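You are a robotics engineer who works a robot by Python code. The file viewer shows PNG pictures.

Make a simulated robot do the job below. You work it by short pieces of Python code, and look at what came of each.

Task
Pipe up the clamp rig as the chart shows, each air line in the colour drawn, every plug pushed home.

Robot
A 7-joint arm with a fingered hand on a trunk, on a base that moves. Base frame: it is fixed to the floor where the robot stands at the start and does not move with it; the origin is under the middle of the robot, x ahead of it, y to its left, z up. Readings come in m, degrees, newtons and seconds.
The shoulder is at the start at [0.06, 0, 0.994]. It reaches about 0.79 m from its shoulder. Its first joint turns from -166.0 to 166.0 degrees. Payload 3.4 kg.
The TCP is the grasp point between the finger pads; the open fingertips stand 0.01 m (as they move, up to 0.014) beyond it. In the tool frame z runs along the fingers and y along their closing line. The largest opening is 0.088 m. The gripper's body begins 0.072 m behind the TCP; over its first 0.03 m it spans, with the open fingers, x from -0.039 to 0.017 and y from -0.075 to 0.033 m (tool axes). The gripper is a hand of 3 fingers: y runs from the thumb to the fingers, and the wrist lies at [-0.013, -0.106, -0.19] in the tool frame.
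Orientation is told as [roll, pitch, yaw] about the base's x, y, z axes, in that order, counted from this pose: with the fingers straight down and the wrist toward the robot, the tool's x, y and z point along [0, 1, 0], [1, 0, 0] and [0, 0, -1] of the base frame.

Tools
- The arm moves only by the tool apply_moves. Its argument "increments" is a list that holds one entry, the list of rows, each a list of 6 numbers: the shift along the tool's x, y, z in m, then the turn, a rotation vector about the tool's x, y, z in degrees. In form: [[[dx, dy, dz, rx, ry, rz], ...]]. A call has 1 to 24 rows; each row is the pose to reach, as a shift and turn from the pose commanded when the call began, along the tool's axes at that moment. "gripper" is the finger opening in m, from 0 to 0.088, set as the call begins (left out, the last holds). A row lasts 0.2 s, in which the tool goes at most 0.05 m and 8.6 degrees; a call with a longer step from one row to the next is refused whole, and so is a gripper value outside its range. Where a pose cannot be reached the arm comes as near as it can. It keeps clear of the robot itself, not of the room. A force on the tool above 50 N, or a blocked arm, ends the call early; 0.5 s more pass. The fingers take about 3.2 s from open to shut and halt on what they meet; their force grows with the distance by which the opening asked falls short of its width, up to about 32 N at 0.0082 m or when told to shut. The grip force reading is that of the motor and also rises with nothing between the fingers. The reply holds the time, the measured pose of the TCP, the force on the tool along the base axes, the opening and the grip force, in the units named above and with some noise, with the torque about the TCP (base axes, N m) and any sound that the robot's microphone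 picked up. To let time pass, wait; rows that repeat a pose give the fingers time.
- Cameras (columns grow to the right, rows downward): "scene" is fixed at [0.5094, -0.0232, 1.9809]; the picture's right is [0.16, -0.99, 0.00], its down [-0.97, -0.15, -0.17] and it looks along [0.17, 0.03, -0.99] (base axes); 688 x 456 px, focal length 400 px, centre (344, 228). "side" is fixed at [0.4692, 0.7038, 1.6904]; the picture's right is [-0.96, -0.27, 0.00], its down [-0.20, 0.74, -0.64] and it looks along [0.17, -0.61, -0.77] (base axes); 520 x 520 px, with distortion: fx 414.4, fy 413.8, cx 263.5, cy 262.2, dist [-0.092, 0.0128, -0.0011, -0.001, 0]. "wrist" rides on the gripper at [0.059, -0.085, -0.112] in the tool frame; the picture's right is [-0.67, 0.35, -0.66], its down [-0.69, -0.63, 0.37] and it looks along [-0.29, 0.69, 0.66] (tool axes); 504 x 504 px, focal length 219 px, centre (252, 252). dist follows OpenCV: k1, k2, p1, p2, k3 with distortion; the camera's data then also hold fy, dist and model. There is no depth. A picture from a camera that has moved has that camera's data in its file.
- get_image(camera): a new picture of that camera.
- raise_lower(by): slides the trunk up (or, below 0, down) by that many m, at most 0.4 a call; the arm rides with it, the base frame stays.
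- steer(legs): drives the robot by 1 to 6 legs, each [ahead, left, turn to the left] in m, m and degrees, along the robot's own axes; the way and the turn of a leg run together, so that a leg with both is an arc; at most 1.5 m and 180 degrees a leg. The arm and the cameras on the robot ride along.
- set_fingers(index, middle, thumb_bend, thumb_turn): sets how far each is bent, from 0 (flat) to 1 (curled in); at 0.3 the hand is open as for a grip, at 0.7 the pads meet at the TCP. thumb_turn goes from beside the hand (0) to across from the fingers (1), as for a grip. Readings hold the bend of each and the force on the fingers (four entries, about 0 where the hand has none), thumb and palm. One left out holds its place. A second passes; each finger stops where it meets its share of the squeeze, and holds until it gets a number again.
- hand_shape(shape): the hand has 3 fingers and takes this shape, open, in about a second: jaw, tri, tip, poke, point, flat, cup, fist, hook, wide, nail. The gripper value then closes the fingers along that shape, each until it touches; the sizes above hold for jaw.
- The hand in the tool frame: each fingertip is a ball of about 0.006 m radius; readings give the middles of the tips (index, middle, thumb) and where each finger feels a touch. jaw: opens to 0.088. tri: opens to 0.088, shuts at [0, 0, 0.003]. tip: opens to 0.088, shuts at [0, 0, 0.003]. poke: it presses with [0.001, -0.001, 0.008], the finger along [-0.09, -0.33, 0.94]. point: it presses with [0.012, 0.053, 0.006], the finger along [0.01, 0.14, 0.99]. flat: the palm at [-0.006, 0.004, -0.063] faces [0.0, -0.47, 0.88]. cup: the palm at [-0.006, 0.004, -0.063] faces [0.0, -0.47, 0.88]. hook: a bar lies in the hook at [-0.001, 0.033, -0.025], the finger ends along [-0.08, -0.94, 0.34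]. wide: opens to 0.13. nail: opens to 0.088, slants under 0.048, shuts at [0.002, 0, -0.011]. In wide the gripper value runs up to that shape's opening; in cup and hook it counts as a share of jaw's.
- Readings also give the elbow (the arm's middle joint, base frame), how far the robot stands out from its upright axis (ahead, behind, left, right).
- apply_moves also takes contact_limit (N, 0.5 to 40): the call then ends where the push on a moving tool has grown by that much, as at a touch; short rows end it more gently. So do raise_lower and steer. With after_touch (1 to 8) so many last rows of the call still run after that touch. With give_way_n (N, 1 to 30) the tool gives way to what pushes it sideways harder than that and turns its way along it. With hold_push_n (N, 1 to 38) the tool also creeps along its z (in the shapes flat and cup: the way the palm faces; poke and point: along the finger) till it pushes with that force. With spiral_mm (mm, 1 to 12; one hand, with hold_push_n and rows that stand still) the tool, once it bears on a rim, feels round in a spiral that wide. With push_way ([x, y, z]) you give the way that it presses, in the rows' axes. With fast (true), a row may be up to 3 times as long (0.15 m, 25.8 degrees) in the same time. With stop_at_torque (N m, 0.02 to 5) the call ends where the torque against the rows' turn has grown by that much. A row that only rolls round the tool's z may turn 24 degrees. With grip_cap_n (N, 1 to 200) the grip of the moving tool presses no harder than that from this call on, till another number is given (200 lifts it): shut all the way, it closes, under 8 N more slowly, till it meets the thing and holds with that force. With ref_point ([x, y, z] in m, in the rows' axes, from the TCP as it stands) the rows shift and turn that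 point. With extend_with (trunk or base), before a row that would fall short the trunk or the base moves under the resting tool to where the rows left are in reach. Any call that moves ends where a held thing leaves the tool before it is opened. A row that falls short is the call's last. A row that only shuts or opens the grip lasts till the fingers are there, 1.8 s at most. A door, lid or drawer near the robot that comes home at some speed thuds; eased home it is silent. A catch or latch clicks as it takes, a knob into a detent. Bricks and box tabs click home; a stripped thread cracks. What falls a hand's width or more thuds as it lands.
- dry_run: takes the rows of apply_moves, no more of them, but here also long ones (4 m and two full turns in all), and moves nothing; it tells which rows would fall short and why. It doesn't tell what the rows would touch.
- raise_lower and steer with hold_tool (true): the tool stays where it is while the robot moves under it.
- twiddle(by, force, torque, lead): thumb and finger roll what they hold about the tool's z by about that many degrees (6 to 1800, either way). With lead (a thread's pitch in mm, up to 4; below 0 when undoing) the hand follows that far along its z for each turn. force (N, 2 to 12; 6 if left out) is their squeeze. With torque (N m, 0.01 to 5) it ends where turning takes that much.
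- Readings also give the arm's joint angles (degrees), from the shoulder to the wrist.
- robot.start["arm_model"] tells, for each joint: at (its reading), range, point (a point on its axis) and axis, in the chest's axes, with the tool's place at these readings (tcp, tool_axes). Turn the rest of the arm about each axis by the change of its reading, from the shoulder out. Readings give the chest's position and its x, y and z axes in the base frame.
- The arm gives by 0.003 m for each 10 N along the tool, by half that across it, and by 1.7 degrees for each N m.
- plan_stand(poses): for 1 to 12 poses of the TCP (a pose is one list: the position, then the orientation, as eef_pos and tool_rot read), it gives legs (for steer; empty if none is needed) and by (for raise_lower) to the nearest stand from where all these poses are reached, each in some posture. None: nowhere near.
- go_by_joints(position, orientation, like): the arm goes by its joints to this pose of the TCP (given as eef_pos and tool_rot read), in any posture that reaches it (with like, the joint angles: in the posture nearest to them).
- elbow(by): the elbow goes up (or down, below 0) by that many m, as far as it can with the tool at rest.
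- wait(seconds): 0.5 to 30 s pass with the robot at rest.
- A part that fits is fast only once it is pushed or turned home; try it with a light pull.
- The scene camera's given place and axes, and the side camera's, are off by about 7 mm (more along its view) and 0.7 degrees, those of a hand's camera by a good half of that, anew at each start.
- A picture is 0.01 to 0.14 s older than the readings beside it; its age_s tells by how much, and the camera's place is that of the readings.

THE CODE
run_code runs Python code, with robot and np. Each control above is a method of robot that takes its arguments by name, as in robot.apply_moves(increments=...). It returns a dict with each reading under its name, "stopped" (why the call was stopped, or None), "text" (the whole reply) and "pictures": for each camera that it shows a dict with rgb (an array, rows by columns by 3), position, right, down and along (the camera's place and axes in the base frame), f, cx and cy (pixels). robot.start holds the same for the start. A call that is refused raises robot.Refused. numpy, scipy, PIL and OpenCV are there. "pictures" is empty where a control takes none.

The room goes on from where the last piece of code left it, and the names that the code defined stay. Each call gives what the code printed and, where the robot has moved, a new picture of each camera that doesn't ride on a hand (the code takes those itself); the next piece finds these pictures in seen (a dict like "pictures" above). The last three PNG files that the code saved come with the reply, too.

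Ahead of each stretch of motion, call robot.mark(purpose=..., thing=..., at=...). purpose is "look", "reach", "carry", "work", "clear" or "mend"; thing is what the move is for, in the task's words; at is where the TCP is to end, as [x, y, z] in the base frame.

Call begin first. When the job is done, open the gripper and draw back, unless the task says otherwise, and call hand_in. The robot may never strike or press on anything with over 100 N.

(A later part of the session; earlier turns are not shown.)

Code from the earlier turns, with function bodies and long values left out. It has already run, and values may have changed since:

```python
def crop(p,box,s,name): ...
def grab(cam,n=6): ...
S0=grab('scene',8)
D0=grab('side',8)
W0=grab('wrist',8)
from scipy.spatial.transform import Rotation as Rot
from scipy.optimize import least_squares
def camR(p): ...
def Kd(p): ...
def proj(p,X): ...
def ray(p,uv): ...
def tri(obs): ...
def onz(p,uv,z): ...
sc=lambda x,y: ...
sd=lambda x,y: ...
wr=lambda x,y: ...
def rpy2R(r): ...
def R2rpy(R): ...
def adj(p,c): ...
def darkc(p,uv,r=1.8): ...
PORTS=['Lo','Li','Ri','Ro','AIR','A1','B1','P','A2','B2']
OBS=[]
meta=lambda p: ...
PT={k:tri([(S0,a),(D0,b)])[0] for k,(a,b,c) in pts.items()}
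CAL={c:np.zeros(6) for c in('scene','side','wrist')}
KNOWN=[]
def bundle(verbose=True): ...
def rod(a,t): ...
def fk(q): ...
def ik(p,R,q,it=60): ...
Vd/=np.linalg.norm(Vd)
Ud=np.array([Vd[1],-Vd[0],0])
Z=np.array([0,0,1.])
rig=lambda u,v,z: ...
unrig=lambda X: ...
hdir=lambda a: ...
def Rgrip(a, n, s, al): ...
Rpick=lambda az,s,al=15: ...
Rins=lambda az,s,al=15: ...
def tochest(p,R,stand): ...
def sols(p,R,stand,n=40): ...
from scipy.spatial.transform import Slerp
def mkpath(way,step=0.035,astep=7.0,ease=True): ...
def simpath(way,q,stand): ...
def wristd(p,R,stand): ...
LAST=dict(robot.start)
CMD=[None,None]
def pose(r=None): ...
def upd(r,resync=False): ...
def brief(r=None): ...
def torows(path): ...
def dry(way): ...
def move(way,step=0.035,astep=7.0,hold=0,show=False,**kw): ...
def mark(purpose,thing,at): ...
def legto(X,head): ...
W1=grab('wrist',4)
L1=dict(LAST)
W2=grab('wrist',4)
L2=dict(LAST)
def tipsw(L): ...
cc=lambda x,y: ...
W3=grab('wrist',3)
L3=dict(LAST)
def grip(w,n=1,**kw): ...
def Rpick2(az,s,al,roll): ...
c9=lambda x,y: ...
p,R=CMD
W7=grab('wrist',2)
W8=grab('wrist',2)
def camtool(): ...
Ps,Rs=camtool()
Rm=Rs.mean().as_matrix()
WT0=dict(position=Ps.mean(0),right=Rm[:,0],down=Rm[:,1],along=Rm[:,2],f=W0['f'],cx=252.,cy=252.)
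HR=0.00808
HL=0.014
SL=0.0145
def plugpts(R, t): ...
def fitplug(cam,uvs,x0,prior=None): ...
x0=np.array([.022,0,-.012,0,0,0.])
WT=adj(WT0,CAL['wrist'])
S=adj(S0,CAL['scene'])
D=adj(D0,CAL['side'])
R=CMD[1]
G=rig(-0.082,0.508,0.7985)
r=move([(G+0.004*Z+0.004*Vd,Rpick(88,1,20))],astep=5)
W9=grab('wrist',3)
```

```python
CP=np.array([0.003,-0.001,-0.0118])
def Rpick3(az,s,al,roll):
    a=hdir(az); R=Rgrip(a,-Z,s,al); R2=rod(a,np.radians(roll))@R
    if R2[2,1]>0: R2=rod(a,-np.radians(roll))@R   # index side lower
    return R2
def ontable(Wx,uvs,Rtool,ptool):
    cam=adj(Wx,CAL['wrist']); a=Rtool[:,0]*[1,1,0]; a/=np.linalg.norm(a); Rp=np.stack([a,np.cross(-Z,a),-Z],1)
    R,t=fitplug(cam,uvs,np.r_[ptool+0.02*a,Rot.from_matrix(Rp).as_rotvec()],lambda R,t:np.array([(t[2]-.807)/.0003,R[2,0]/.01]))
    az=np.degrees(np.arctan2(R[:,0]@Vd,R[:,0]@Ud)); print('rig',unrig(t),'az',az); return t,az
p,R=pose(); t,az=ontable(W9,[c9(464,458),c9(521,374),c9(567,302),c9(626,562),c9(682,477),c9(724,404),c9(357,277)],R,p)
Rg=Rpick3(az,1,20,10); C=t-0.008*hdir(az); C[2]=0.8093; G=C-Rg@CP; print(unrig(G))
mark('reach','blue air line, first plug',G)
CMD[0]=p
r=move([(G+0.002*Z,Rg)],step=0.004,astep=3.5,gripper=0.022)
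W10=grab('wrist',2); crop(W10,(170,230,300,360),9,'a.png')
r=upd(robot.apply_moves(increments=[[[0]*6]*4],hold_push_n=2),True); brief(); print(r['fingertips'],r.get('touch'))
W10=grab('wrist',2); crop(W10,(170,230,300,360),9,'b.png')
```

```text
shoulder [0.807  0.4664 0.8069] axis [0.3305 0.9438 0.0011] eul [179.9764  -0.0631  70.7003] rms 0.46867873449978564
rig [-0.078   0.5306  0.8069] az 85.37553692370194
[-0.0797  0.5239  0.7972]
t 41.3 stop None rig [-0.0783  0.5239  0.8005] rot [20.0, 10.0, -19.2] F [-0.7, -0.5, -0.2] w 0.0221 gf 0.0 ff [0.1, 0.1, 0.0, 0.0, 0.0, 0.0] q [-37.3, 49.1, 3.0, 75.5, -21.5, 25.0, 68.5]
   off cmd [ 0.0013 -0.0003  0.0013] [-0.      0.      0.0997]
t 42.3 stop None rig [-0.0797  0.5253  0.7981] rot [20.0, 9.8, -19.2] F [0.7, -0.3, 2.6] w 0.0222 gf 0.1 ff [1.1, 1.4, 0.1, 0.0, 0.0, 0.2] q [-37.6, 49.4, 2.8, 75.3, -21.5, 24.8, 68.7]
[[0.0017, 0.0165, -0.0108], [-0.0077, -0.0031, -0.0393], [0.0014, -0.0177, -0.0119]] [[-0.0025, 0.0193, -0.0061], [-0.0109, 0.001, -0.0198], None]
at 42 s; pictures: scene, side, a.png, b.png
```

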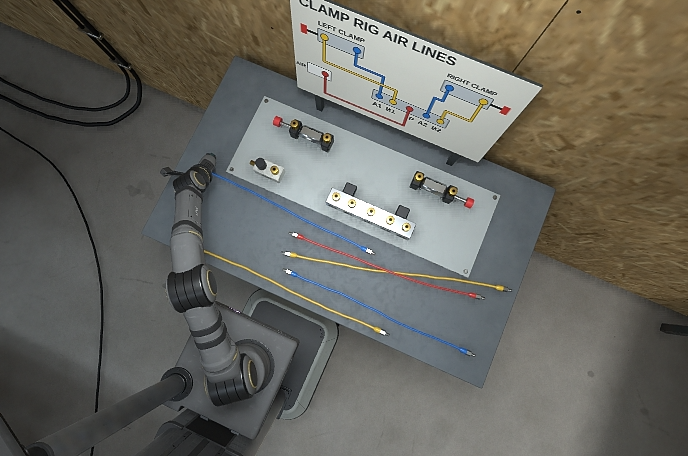

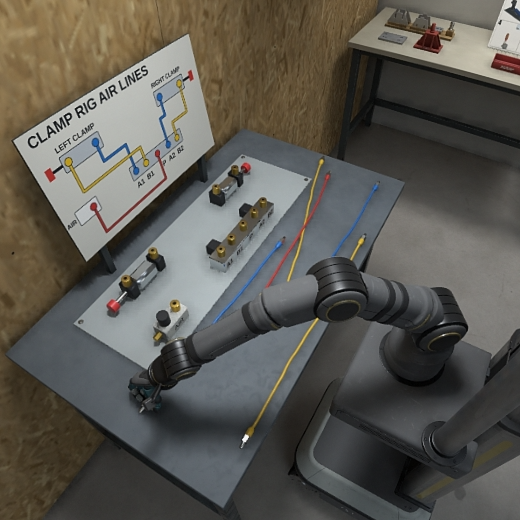

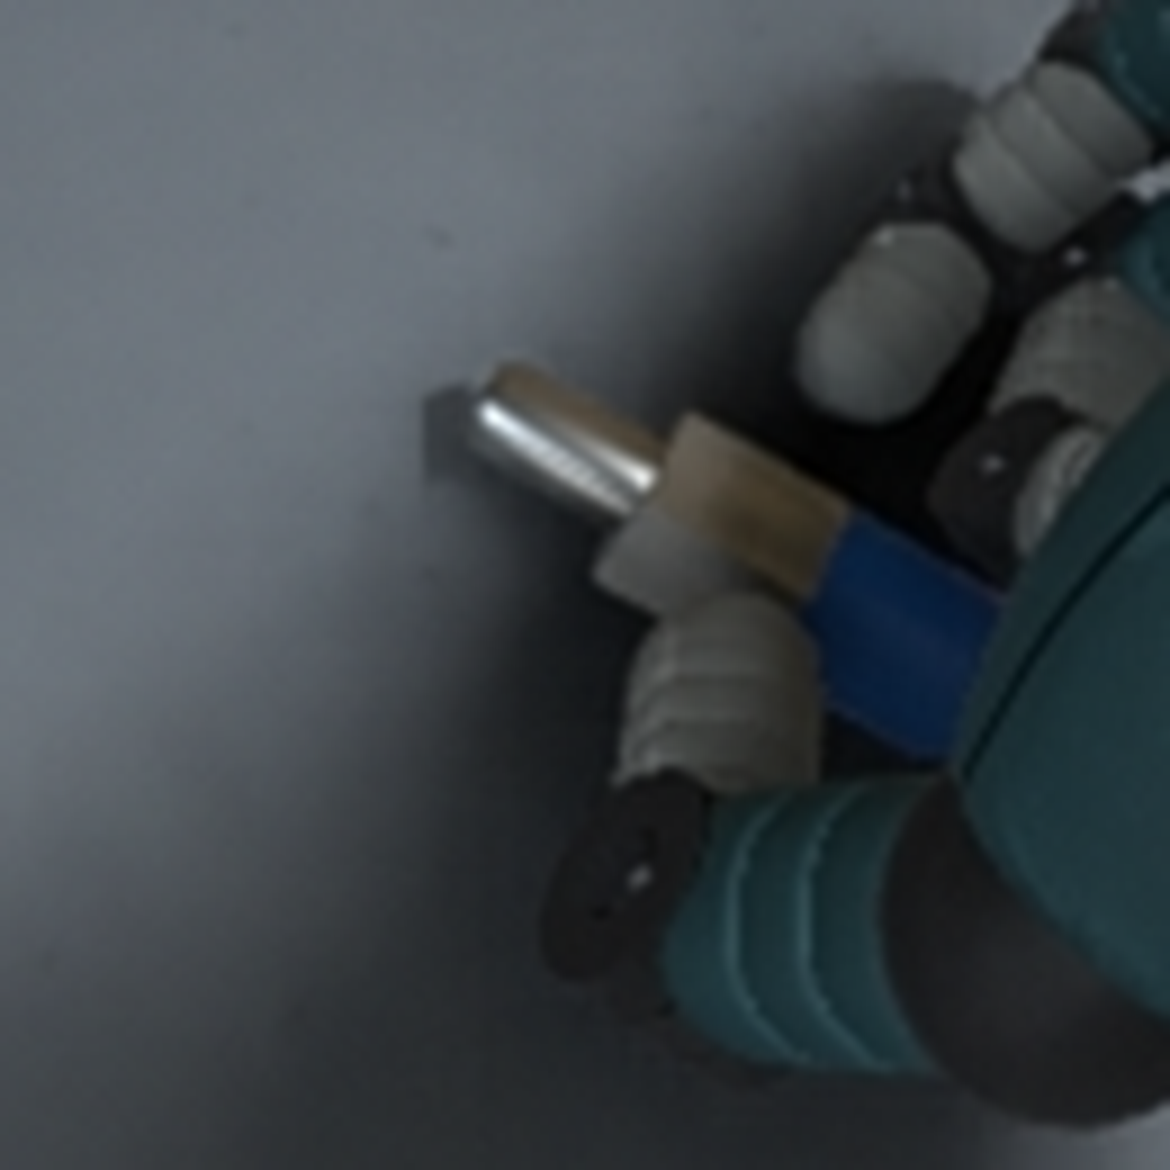

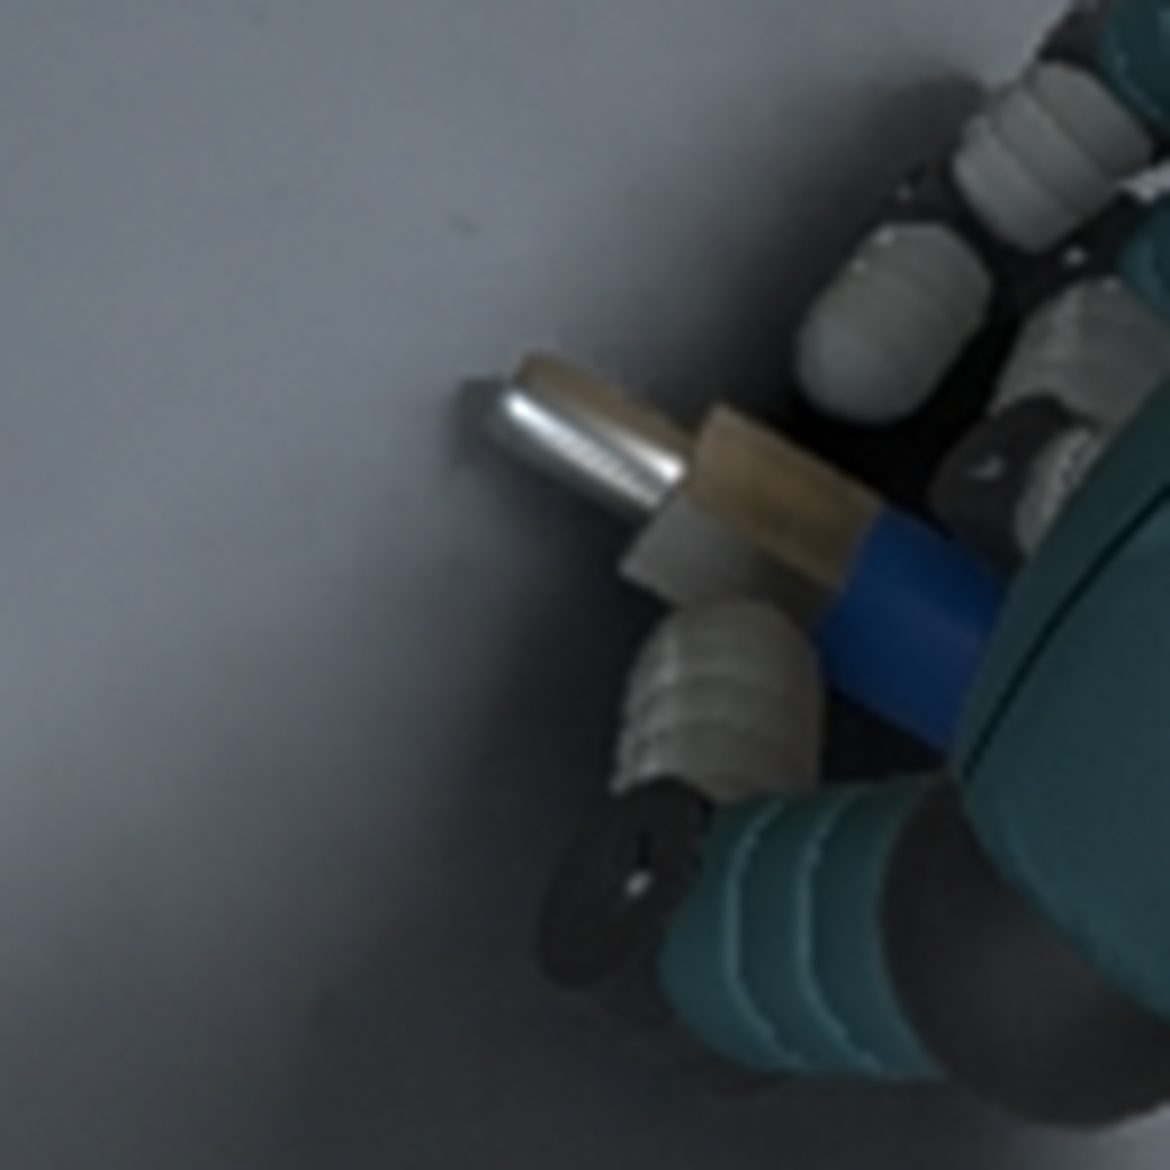

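```python
r=grip(0.0,2,grip_cap_n=8)
W11=grab('wrist',3); crop(W11,(170,230,300,360),9,'a.png')
```

```text
t 44.1 stop None rig [-0.0793  0.5243  0.7977] rot [20.0, 9.9, -19.3] F [0.4, -0.6, 1.0] w 0.0089 gf 4.1 ff [5.4, 0.1, 0.0, 0.0, 5.2, 0.1] q [-37.5, 49.5, 2.8, 75.3, -21.5, 24.7, 68.6]
  tips [[0.0031, 0.0081, -0.0098], [-0.0065, -0.0029, -0.0451], [0.0022, -0.014, -0.011]] touch [[0.0025, 0.0048, -0.0097], None, [0.0024, -0.0102, -0.0098]]
at 44 s; pictures: scene, side, a.png
```

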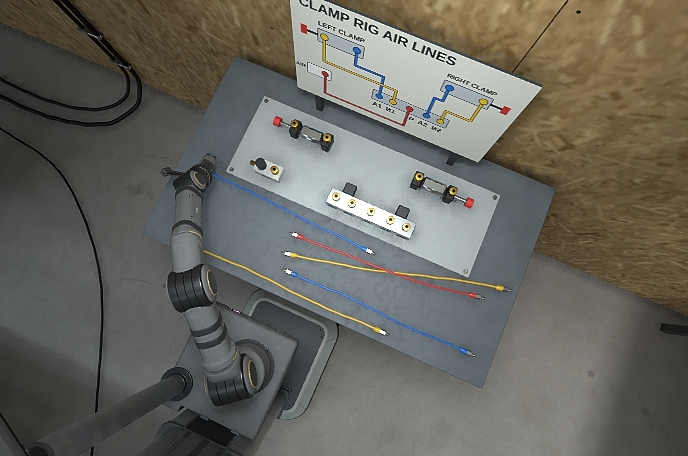

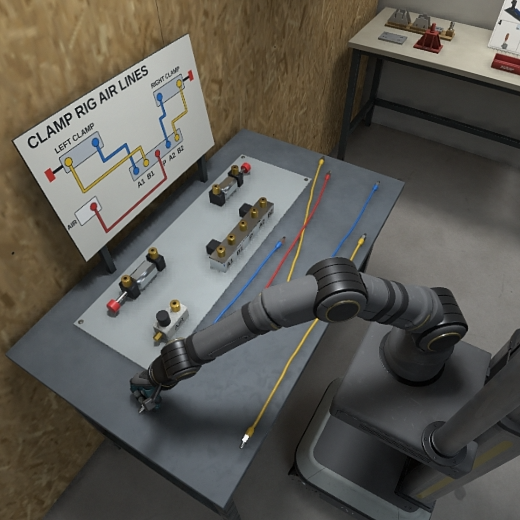

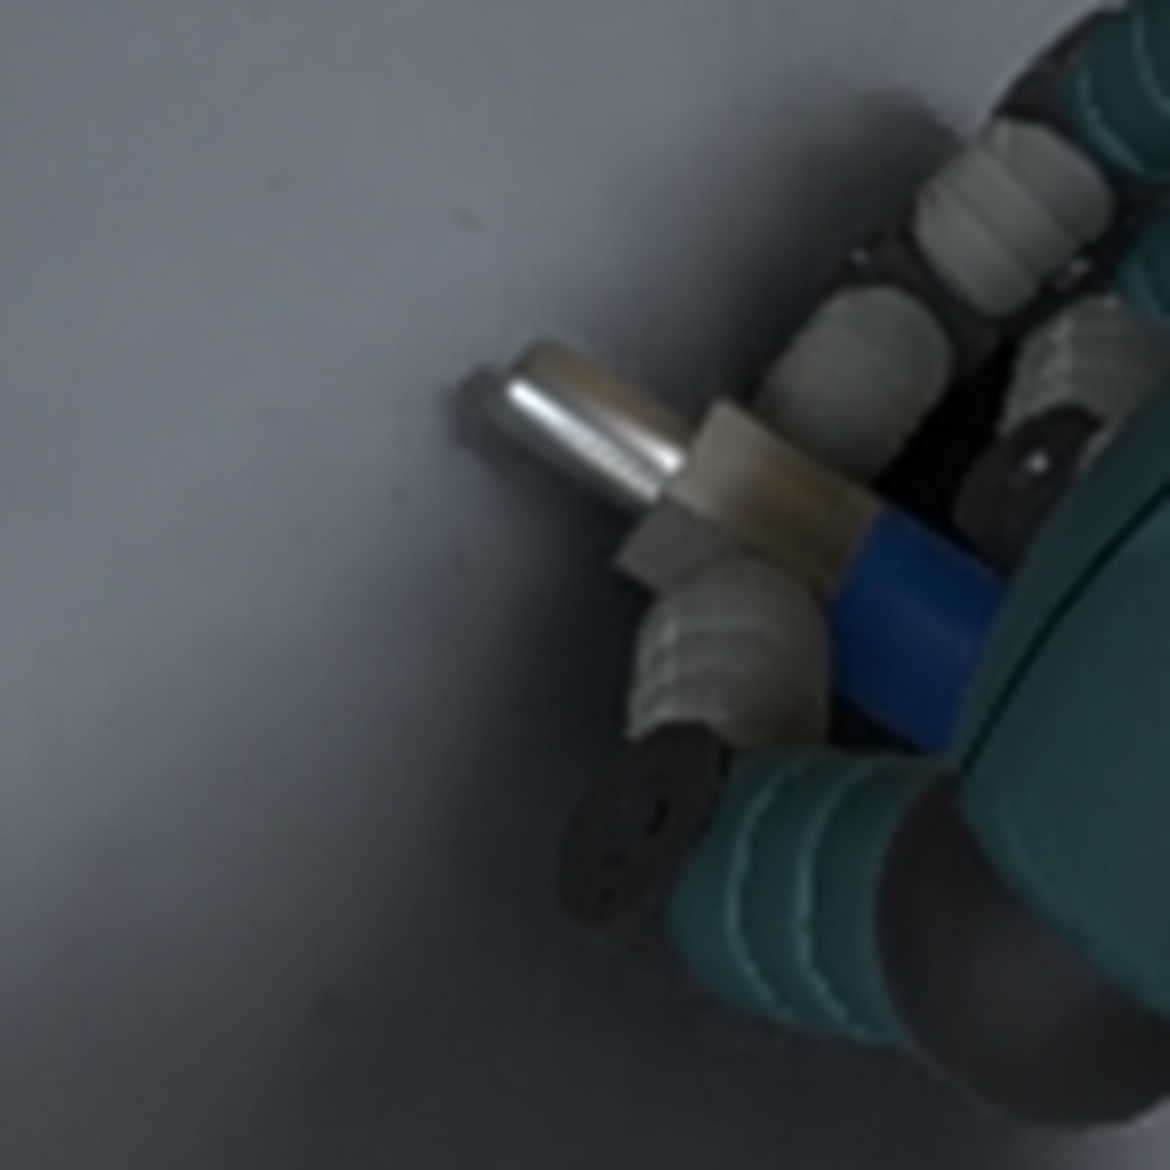

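```python
mark('carry','blue air line, first plug',PT['Li']+0.03*Z)
p,R=CMD
r=move([(p+0.02*Z,R)],step=0.007,grip_cap_n=12); print(r['fingertips'],r.get('touch'))
W12=grab('wrist',3); crop(W12,(170,230,300,360),9,'a.png')
```

```text
t 45.6 stop None rig [-0.0808  0.5248  0.8176] rot [20.0, 9.9, -19.3] F [0.3, 0.3, -0.2] w 0.008 gf 5.7 ff [5.2, 0.0, 0.0, 0.1, 5.0, 0.0] q [-37.1, 47.2, 3.6, 75.5, -20.9, 26.9, 67.7]
   off cmd [-0.0012 -0.0002 -0.0005] [ 0.033   0.0944 -0.1   ]
[[0.0031, 0.0081, -0.0098], [-0.0072, -0.0023, -0.048], [0.002, -0.0156, -0.0109]] [[0.0024, 0.0049, -0.0104], None, [0.0015, -0.0097, -0.0086]]
at 46 s; pictures: scene, side, a.png
```

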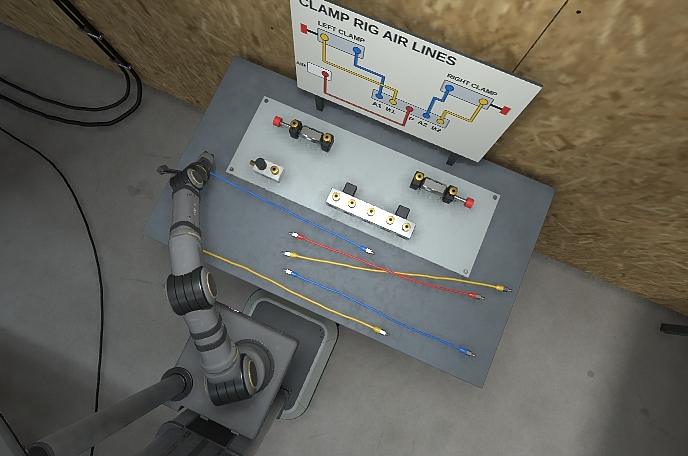

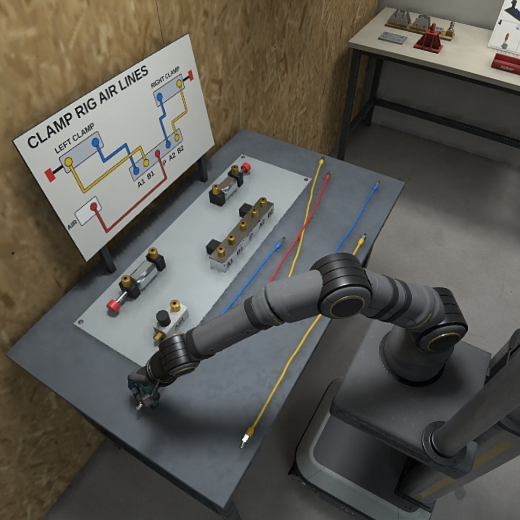

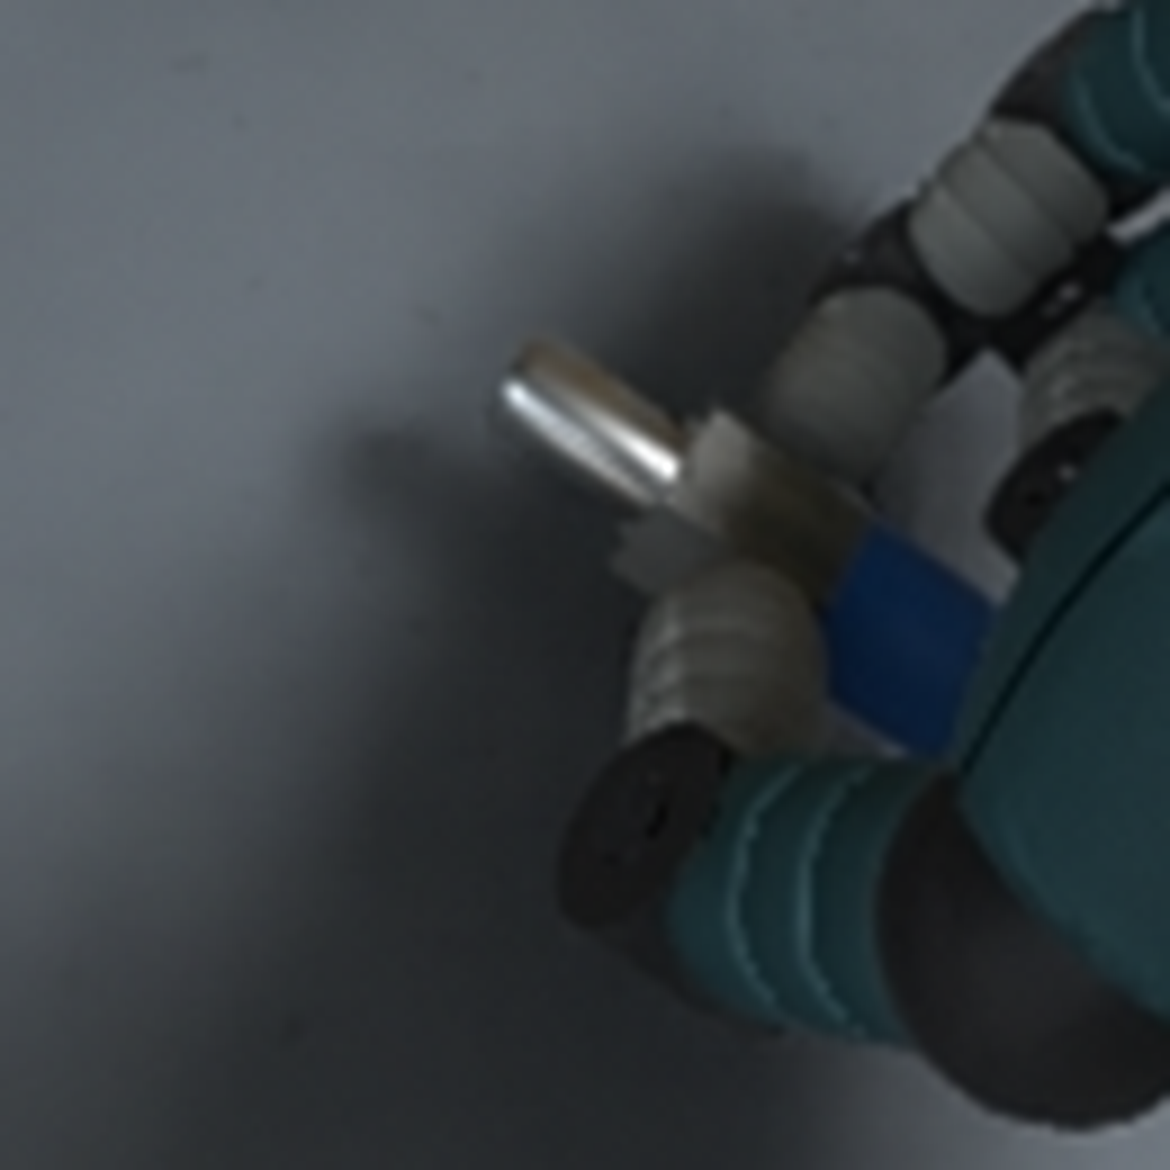

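```python
CP=np.array([0.0025,-0.003,-0.010])
Ri_=Rins(-45,1,20); Ra=CMD[1]
def sl(Ra,Rb,t): return Slerp([0,1],Rot.from_matrix([Ra,Rb]))(t).as_matrix()
Gi=PT['Li']+(0.0205+0.012)*Z-Ri_@CP
way=[(rig(-0.085,0.47,0.93),sl(Ra,Ri_,.2)),(rig(-0.04,0.30,0.99),sl(Ra,Ri_,.6)),(Gi+0.035*Z-0.025*Ud,Ri_),(Gi,Ri_)]
d=dry(way); print(d['text'])
def mystand(): 
    c=np.array(LAST['chest position']); a=LAST['chest axes'][0]; return c,np.degrees(np.arctan2(a[1],a[0]))
print(simpath([tuple(CMD)]+way,np.array(LAST['joint angles']),mystand())[3].round())
if d['text'].startswith('every'):
    mark('carry','blue air line, first plug',Gi)
    r=move(way,step=0.028,astep=6); print(r['fingertips'],r.get('touch'))
    W13=grab('wrist',3); crop(W13,(170,230,300,360),9,'a.png'); crop(W13,(0,0,504,504),2,'b.png')
```

```text
every row is in reach
fingertips at the last pose, as now bent (base frame): [[0.952, 0.102, 0.903], [0.926, 0.124, 0.925], [0.932, 0.09, 0.904]]
[[ -38.   41.    3.   77.  -24.   33.   65.]
 [ -39.   35.    2.   78.  -26.   38.   61.]
 [ -39.   32.    2.   79.  -29.   42.   56.]
 [ -39.   30.    1.   80.  -32.   43.   52.]
 [ -38.   27.    0.   82.  -35.   44.   48.]
 [ -38.   24.   -1.   85.  -38.   43.   43.]
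 [ -37.   21.   -2.   88.  -42.   42.   39.]
 [ -36.   19.   -4.   91.  -46.   39.   36.]
 [ -36.   17.   -6.   95.  -52.   37.   35.]
 [ -36.   16.   -8.   99.  -59.   33.   35.]
 [ -35.   16.  -11.  100.  -67.   29.   36.]
 [ -35.   20.  -14.   99.  -76.   25.   39.]
 [ -34.   25.  -18.   96.  -87.   21.   45.]
 [ -34.   32.  -21.   91. -100.   17.   54.]
 [ -30.   39.  -21.   85. -116.   17.   65.]
 [ -26.   46.  -18.   78. -130.   18.   72.]
 [ -23.   56.  -17.   68. -130.   18.   73.]]
t 50.6 stop None rig [0.1568 0.2021 0.9008] rot [-69.9, 0.1, 30.1] F [0.4, 0.3, 0.7] w 0.0073 gf 5.6 ff [6.9, 0.1, 0.0, 0.0, 7.7, 0.0] q [-22.2, 55.7, -16.3, 67.9, -129.2, 18.5, 71.9]
   off cmd [-0.0002  0.0005 -0.0025] [ 0.0361  0.1367 -0.2249]
[[0.0031, 0.0081, -0.0098], [-0.0067, -0.0015, -0.0487], [0.0029, -0.0145, -0.0124]] [[0.0016, 0.0046, -0.0065], None, [0.0006, -0.0095, -0.008]]
at 51 s; pictures: scene, side, a.png, b.png
```

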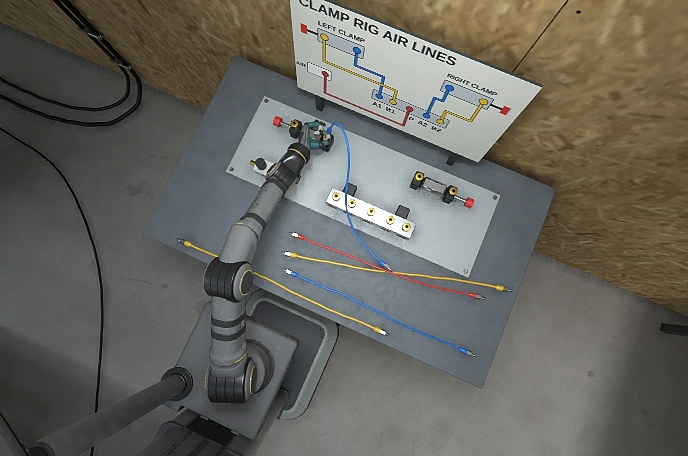

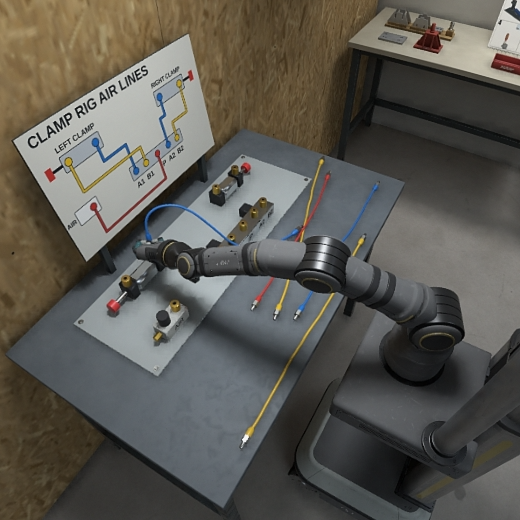

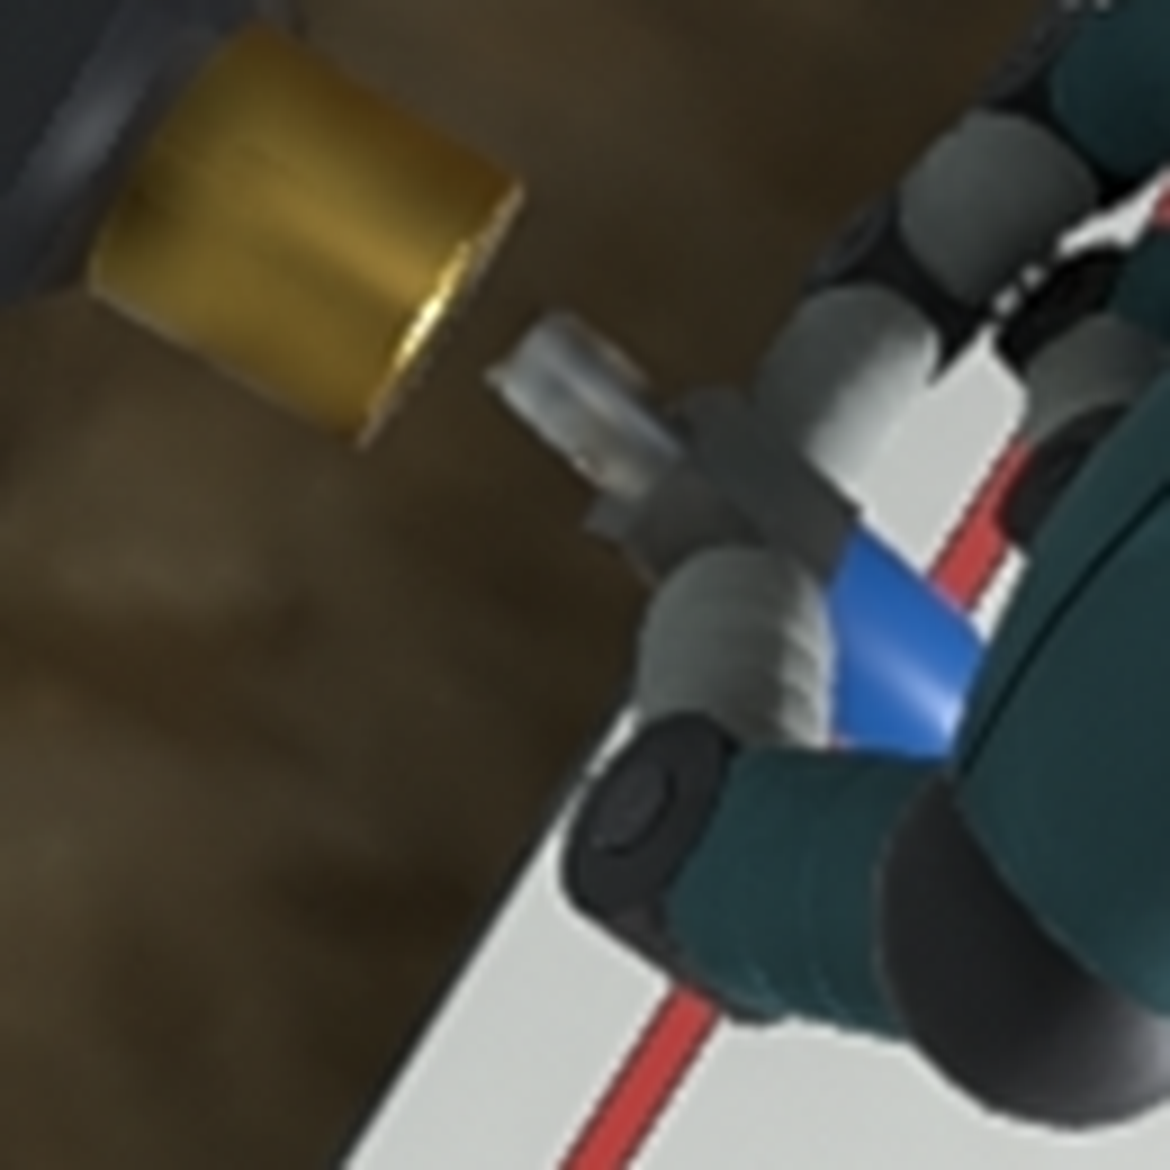

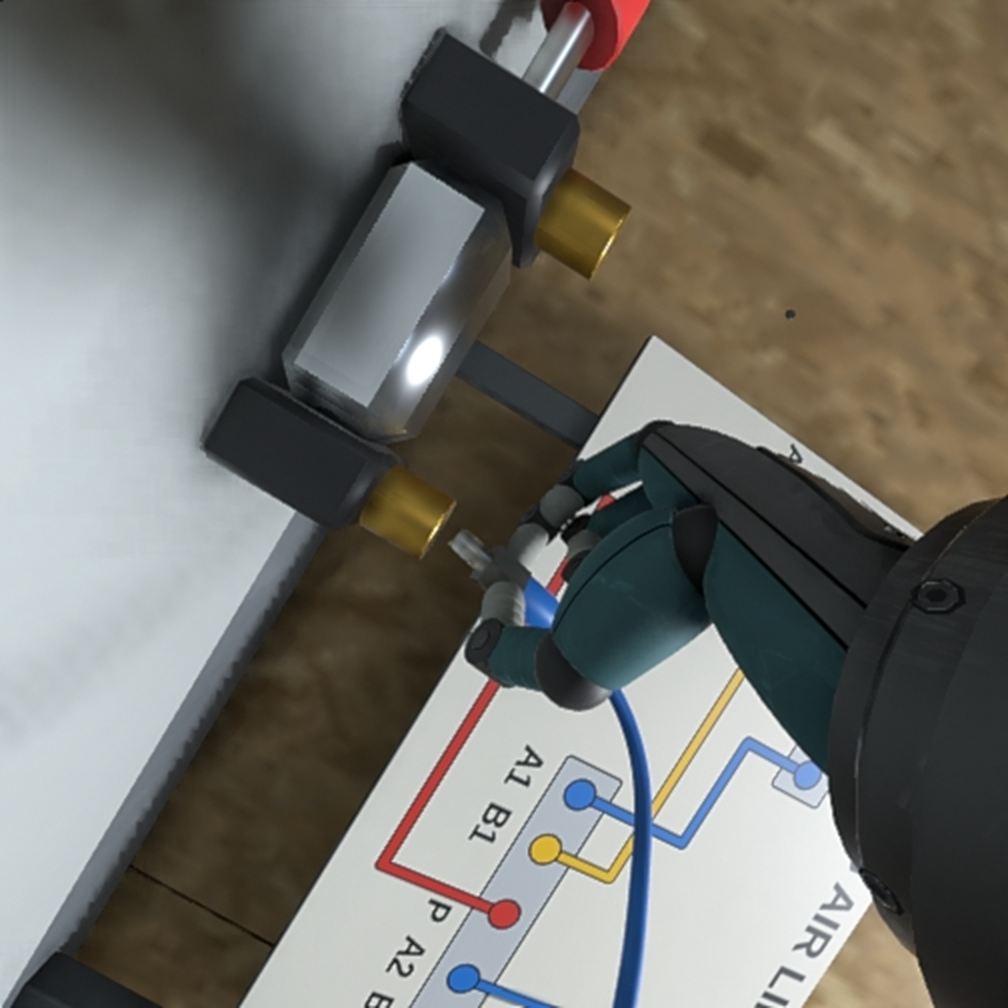

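```python
S13=grab('scene',4); D13=grab('side',4); L13=dict(LAST)
def cropg(p,box,s,name,gam=1.0):
    a=(255*(p['f32']/255)**gam).clip(0,255).astype(np.uint8); crop(a,box,s,name)
cropg(W13,(205,245,285,325),14,'a.png',0.6); crop(S13,(305,105,365,165),18,'b.png'); crop(D13,(120,195,200,275),14,'c.png')
Wc=adj(W13,CAL['wrist']); print(proj(Wc,[PT['Li'],PT['Lo'],PT['ch1']]),c9(442,316),(611/2,243/2),(653/2,335/2))
```

```text
[[213.8335 264.6589]
 [301.5667 120.8697]
 [322.0013 166.4149]] (219.11111111111111, 265.1111111111111) (305.5, 121.5) (326.5, 167.5)
at 51 s; pictures: a.png, b.png, c.png
```

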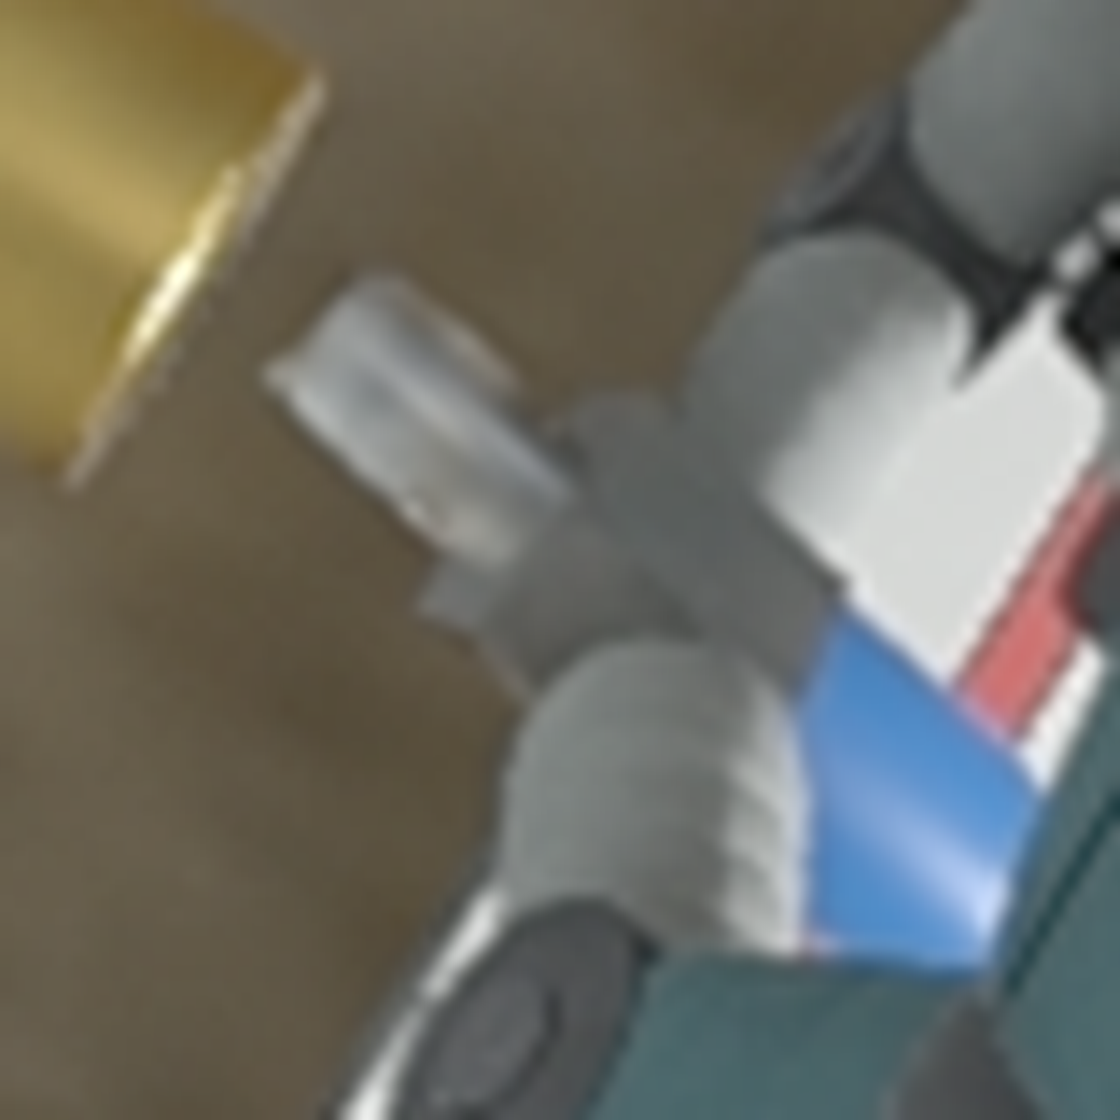

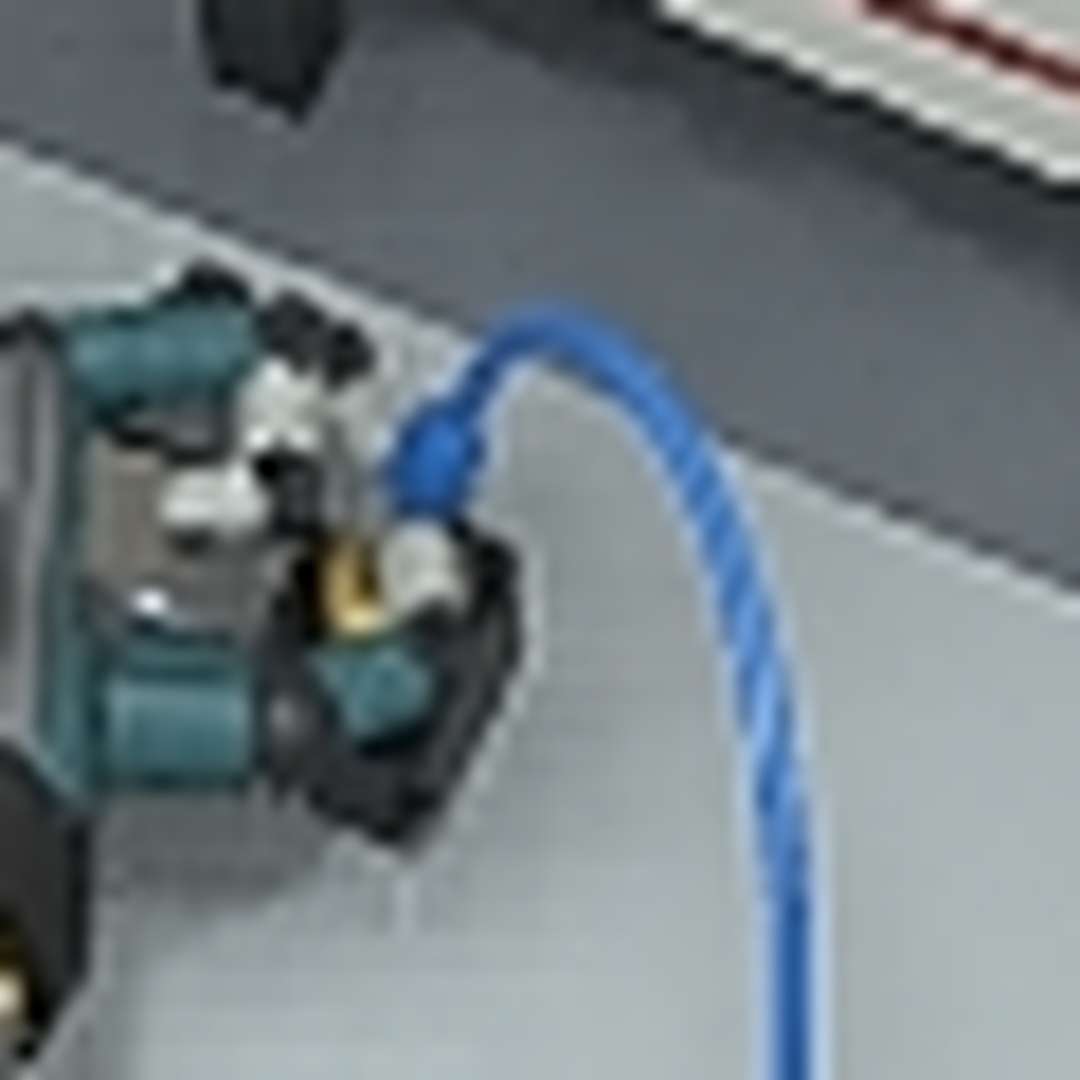

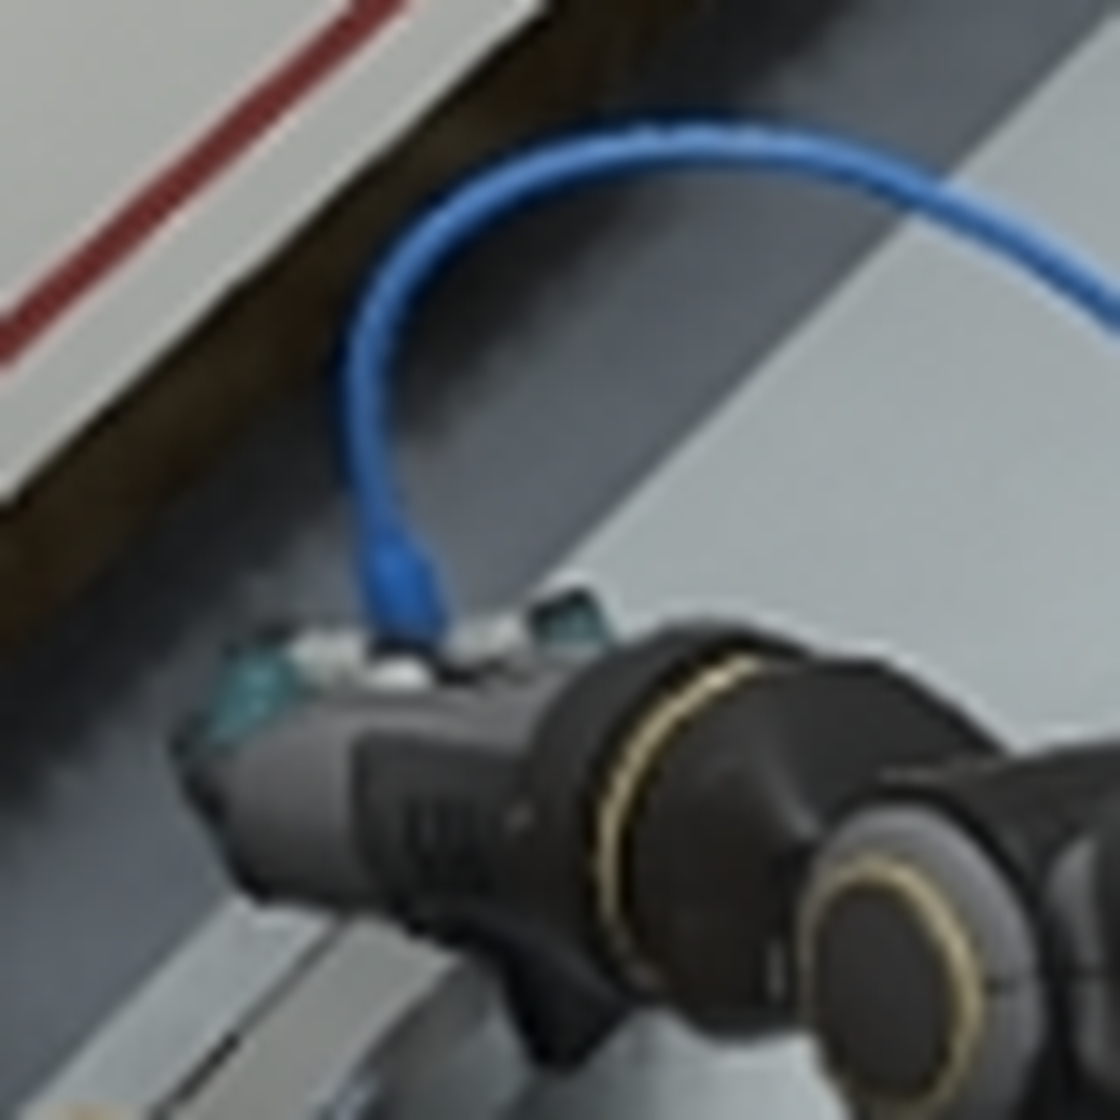

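```python
def axisv(al,be,s=1):
    al,be=np.radians([al,be]); return np.array([s*np.cos(al)*np.cos(be),np.sin(be),np.sin(al)*np.cos(be)])
def linedist(cam,uv,P,a):
    o,v=ray(cam,uv); n=np.cross(v,a); return abs((P-o)@n)/np.linalg.norm(n)
def fitheld(tipuv,edges,ymid,s=1,extra=None,besig=3,al0=15):
    # x: tip(3), al, be ; edges: (uv, radius)
    def f(x):
        a=axisv(x[3],x[4],s); T=x[:3]; r=[(proj(WT,T)[0]-tipuv)/0.4] if tipuv is not None else []
        r.append([(linedist(WT,uv,T,a)-rad)/0.00025 for uv,rad in edges])
        c=T-a*((T-CP)@a); r.append([(c[1]-ymid)/.0004,(c[2]-CP[2])/.002,x[4]/besig])
        if extra: r.append(extra(T,a))
        return np.concatenate(r)
    s_=least_squares(f,np.r_[CP+.0205*axisv(al0,0,s),al0,0],x_scale=[.001]*3+[1,1]); x=s_.x; a=axisv(x[3],x[4],s)
    print('tip',x[:3],'al,be',x[3:],'pinch',x[:3]-a*((x[:3]-CP)@a),'len',(x[:3]-CP)@a,'res',s_.fun.round(1)); return x[:3],a
c14=lambda x,y:np.array([205+x/14,245+y/14])
p,R=pose()
def ang(cam,T,a):
    q=proj(cam,[p+R@(T-.03*a),p+R@(T-.05*a)]); d=q[1]-q[0]; return np.degrees(np.arctan2(d[0],-d[1])),q
T,a=fitheld(c14(325,322),[(c14(850,602),.007),(c14(1030,787),.007),(c14(300,415),.004),(c14(420,535),.004),(c14(420,292),.004),(c14(515,380),.004)],-0.0026)
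print('side',ang(D,T,a)[0],(ang(D,T,a)[1]-[120,195])*14,'scene',ang(S,T,a)[0],(ang(S,T,a)[1]-[305,105])*18)
print('axis rig',(R@a)@np.stack([Ud,Vd,Z],1),'tip rig',unrig(p+R@T))
# port: width and centre
e1,e2=ray(WT,c9(524,185))[1],ray(WT,c9(358,447))[1]; th=np.arccos(e1@e2); m=(e1+e2)/np.linalg.norm(e1+e2)
dist=np.linalg.norm(R.T@(PT['Li']+.0035*Z-p)-WT['position']); print('dist',dist,'dia',2*dist*np.sin(th/2),'port rig',unrig(p+R@(WT['position']+m*dist)))
print('view dir rig',(R@m)@np.stack([Ud,Vd,Z],1))
```

```text
tip [ 0.024  -0.0023 -0.008 ] al,be [1.4701 0.8934] pinch [ 0.0025 -0.0026 -0.0085] len 0.021507849666682597 res [ 0.1 -0.1  0.8 -0.6 -1.   0.  -0.8 -0.4 -0.1  0.7  0.3]
side -13.917895698301194 [[407.3931 623.8417]
 [383.3891 526.9757]] scene 29.736623272365783 [[405.5359 473.9762]
 [440.3614 413.0111]]
axis rig [-0.2151  0.2366 -0.9475] tip rig [0.1441 0.2116 0.881 ]
dist 0.14079538542945313 dia 0.02163358321537883 port rig [0.1482 0.2096 0.875 ]
view dir rig [ 0.9866 -0.1522 -0.0583]
at 51 s; pictures: none, as the robot has not moved
```

```python
def shifted(p,dz): q=meta(p); q['position']=p['position']-dz*Z; return q
for i,o in enumerate(OBS):
    if o[0]=='wrist' and np.allclose(o[1]['position'],W8['position']) and o[2] in PORTS: OBS[i]=(o[0],shifted(W8,.002),o[2],o[3],.9)
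OBS+= [('wrist',shifted(W13,.003),'Li',np.array(c9(442,316)),1.1),('wrist',shifted(W13,.003),'Lo',np.array([305.5,121.5]),1.1),('wrist',meta(W13),'ch1',np.array([326.5,167.5]),.8)]
bundle(); WT=adj(WT0,CAL['wrist']); S=adj(S0,CAL['scene']);D=adj(D0,CAL['side'])
for k in PORTS: print(k,unrig(PT[k]))
CP=np.array([0.0025,-0.0026,-0.0085])
T,a=fitheld(c14(325,322),[(c14(850,602),.007),(c14(1030,787),.007),(c14(300,415),.004),(c14(420,535),.004),(c14(420,292),.004),(c14(515,380),.004)],-0.0026)
CMD[0]=pose()[0]
Ri_=Rins(-45,1,4); top=rig(unrig(PT['Li'])[0],0.209,0.875)
r=move([(top+0.004*Z-Ri_@T,Ri_)],astep=4); print(r['fingertips'],r.get('touch'))
W14=grab('wrist',3); cropg(W14,(175,225,285,335),10,'a.png',0.7); crop(W14,(0,0,504,504),2,'b.png')
```

```text
rms 0.7319617633988335
scene [-0.0017  0.0022 -0.0045] [-0.4679  0.1317 -0.6316]
side [0.0011 0.0047 0.0117] [ 0.0144 -0.3903  0.0588]
wrist [-0.0009 -0.0006 -0.0005] [-0.1461 -0.2336 -0.3699]
Lo [0.1459 0.3139 0.8717]
Li [0.1465 0.2082 0.8717]
Ri [ 0.1478 -0.0847  0.8718]
Ro [ 0.1482 -0.191   0.8717]
AIR [-0.0036  0.3079  0.8661]
A1 [-0.0028  0.1111  0.8657]
B1 [-0.0024  0.0612  0.8657]
P [-0.0021  0.0012  0.8656]
A2 [-0.0022 -0.0594  0.8656]
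B2 [-0.0021 -0.1091  0.8656]
tip [ 0.0241 -0.0024 -0.0077] al,be [1.36   0.4339] pinch [ 0.0025 -0.0026 -0.0082] len 0.021630453667412834 res [ 0.1 -0.1  1.  -0.6 -0.8  0.4 -0.5 -0.2 -0.   0.2  0.1]
t 52.3 stop None rig [0.1544 0.2046 0.9034] rot [-85.8, 0.2, 30.4] F [0.7, 0.0, -0.5] w 0.0076 gf 5.2 ff [6.5, 0.0, 0.1, 0.0, 7.1, 0.1] q [-24.4, 60.0, -16.7, 70.2, -140.7, 35.9, 76.1]
   off cmd [-0.0003  0.0005  0.0009] [0.0715 0.2737 0.0749]
[[0.0031, 0.0081, -0.0098], [-0.0072, -0.0018, -0.0479], [0.0039, -0.0141, -0.0119]] [[0.002, 0.0035, -0.0068], None, [0.0011, -0.0096, -0.0068]]
at 53 s; pictures: scene, side, a.png, b.png
```

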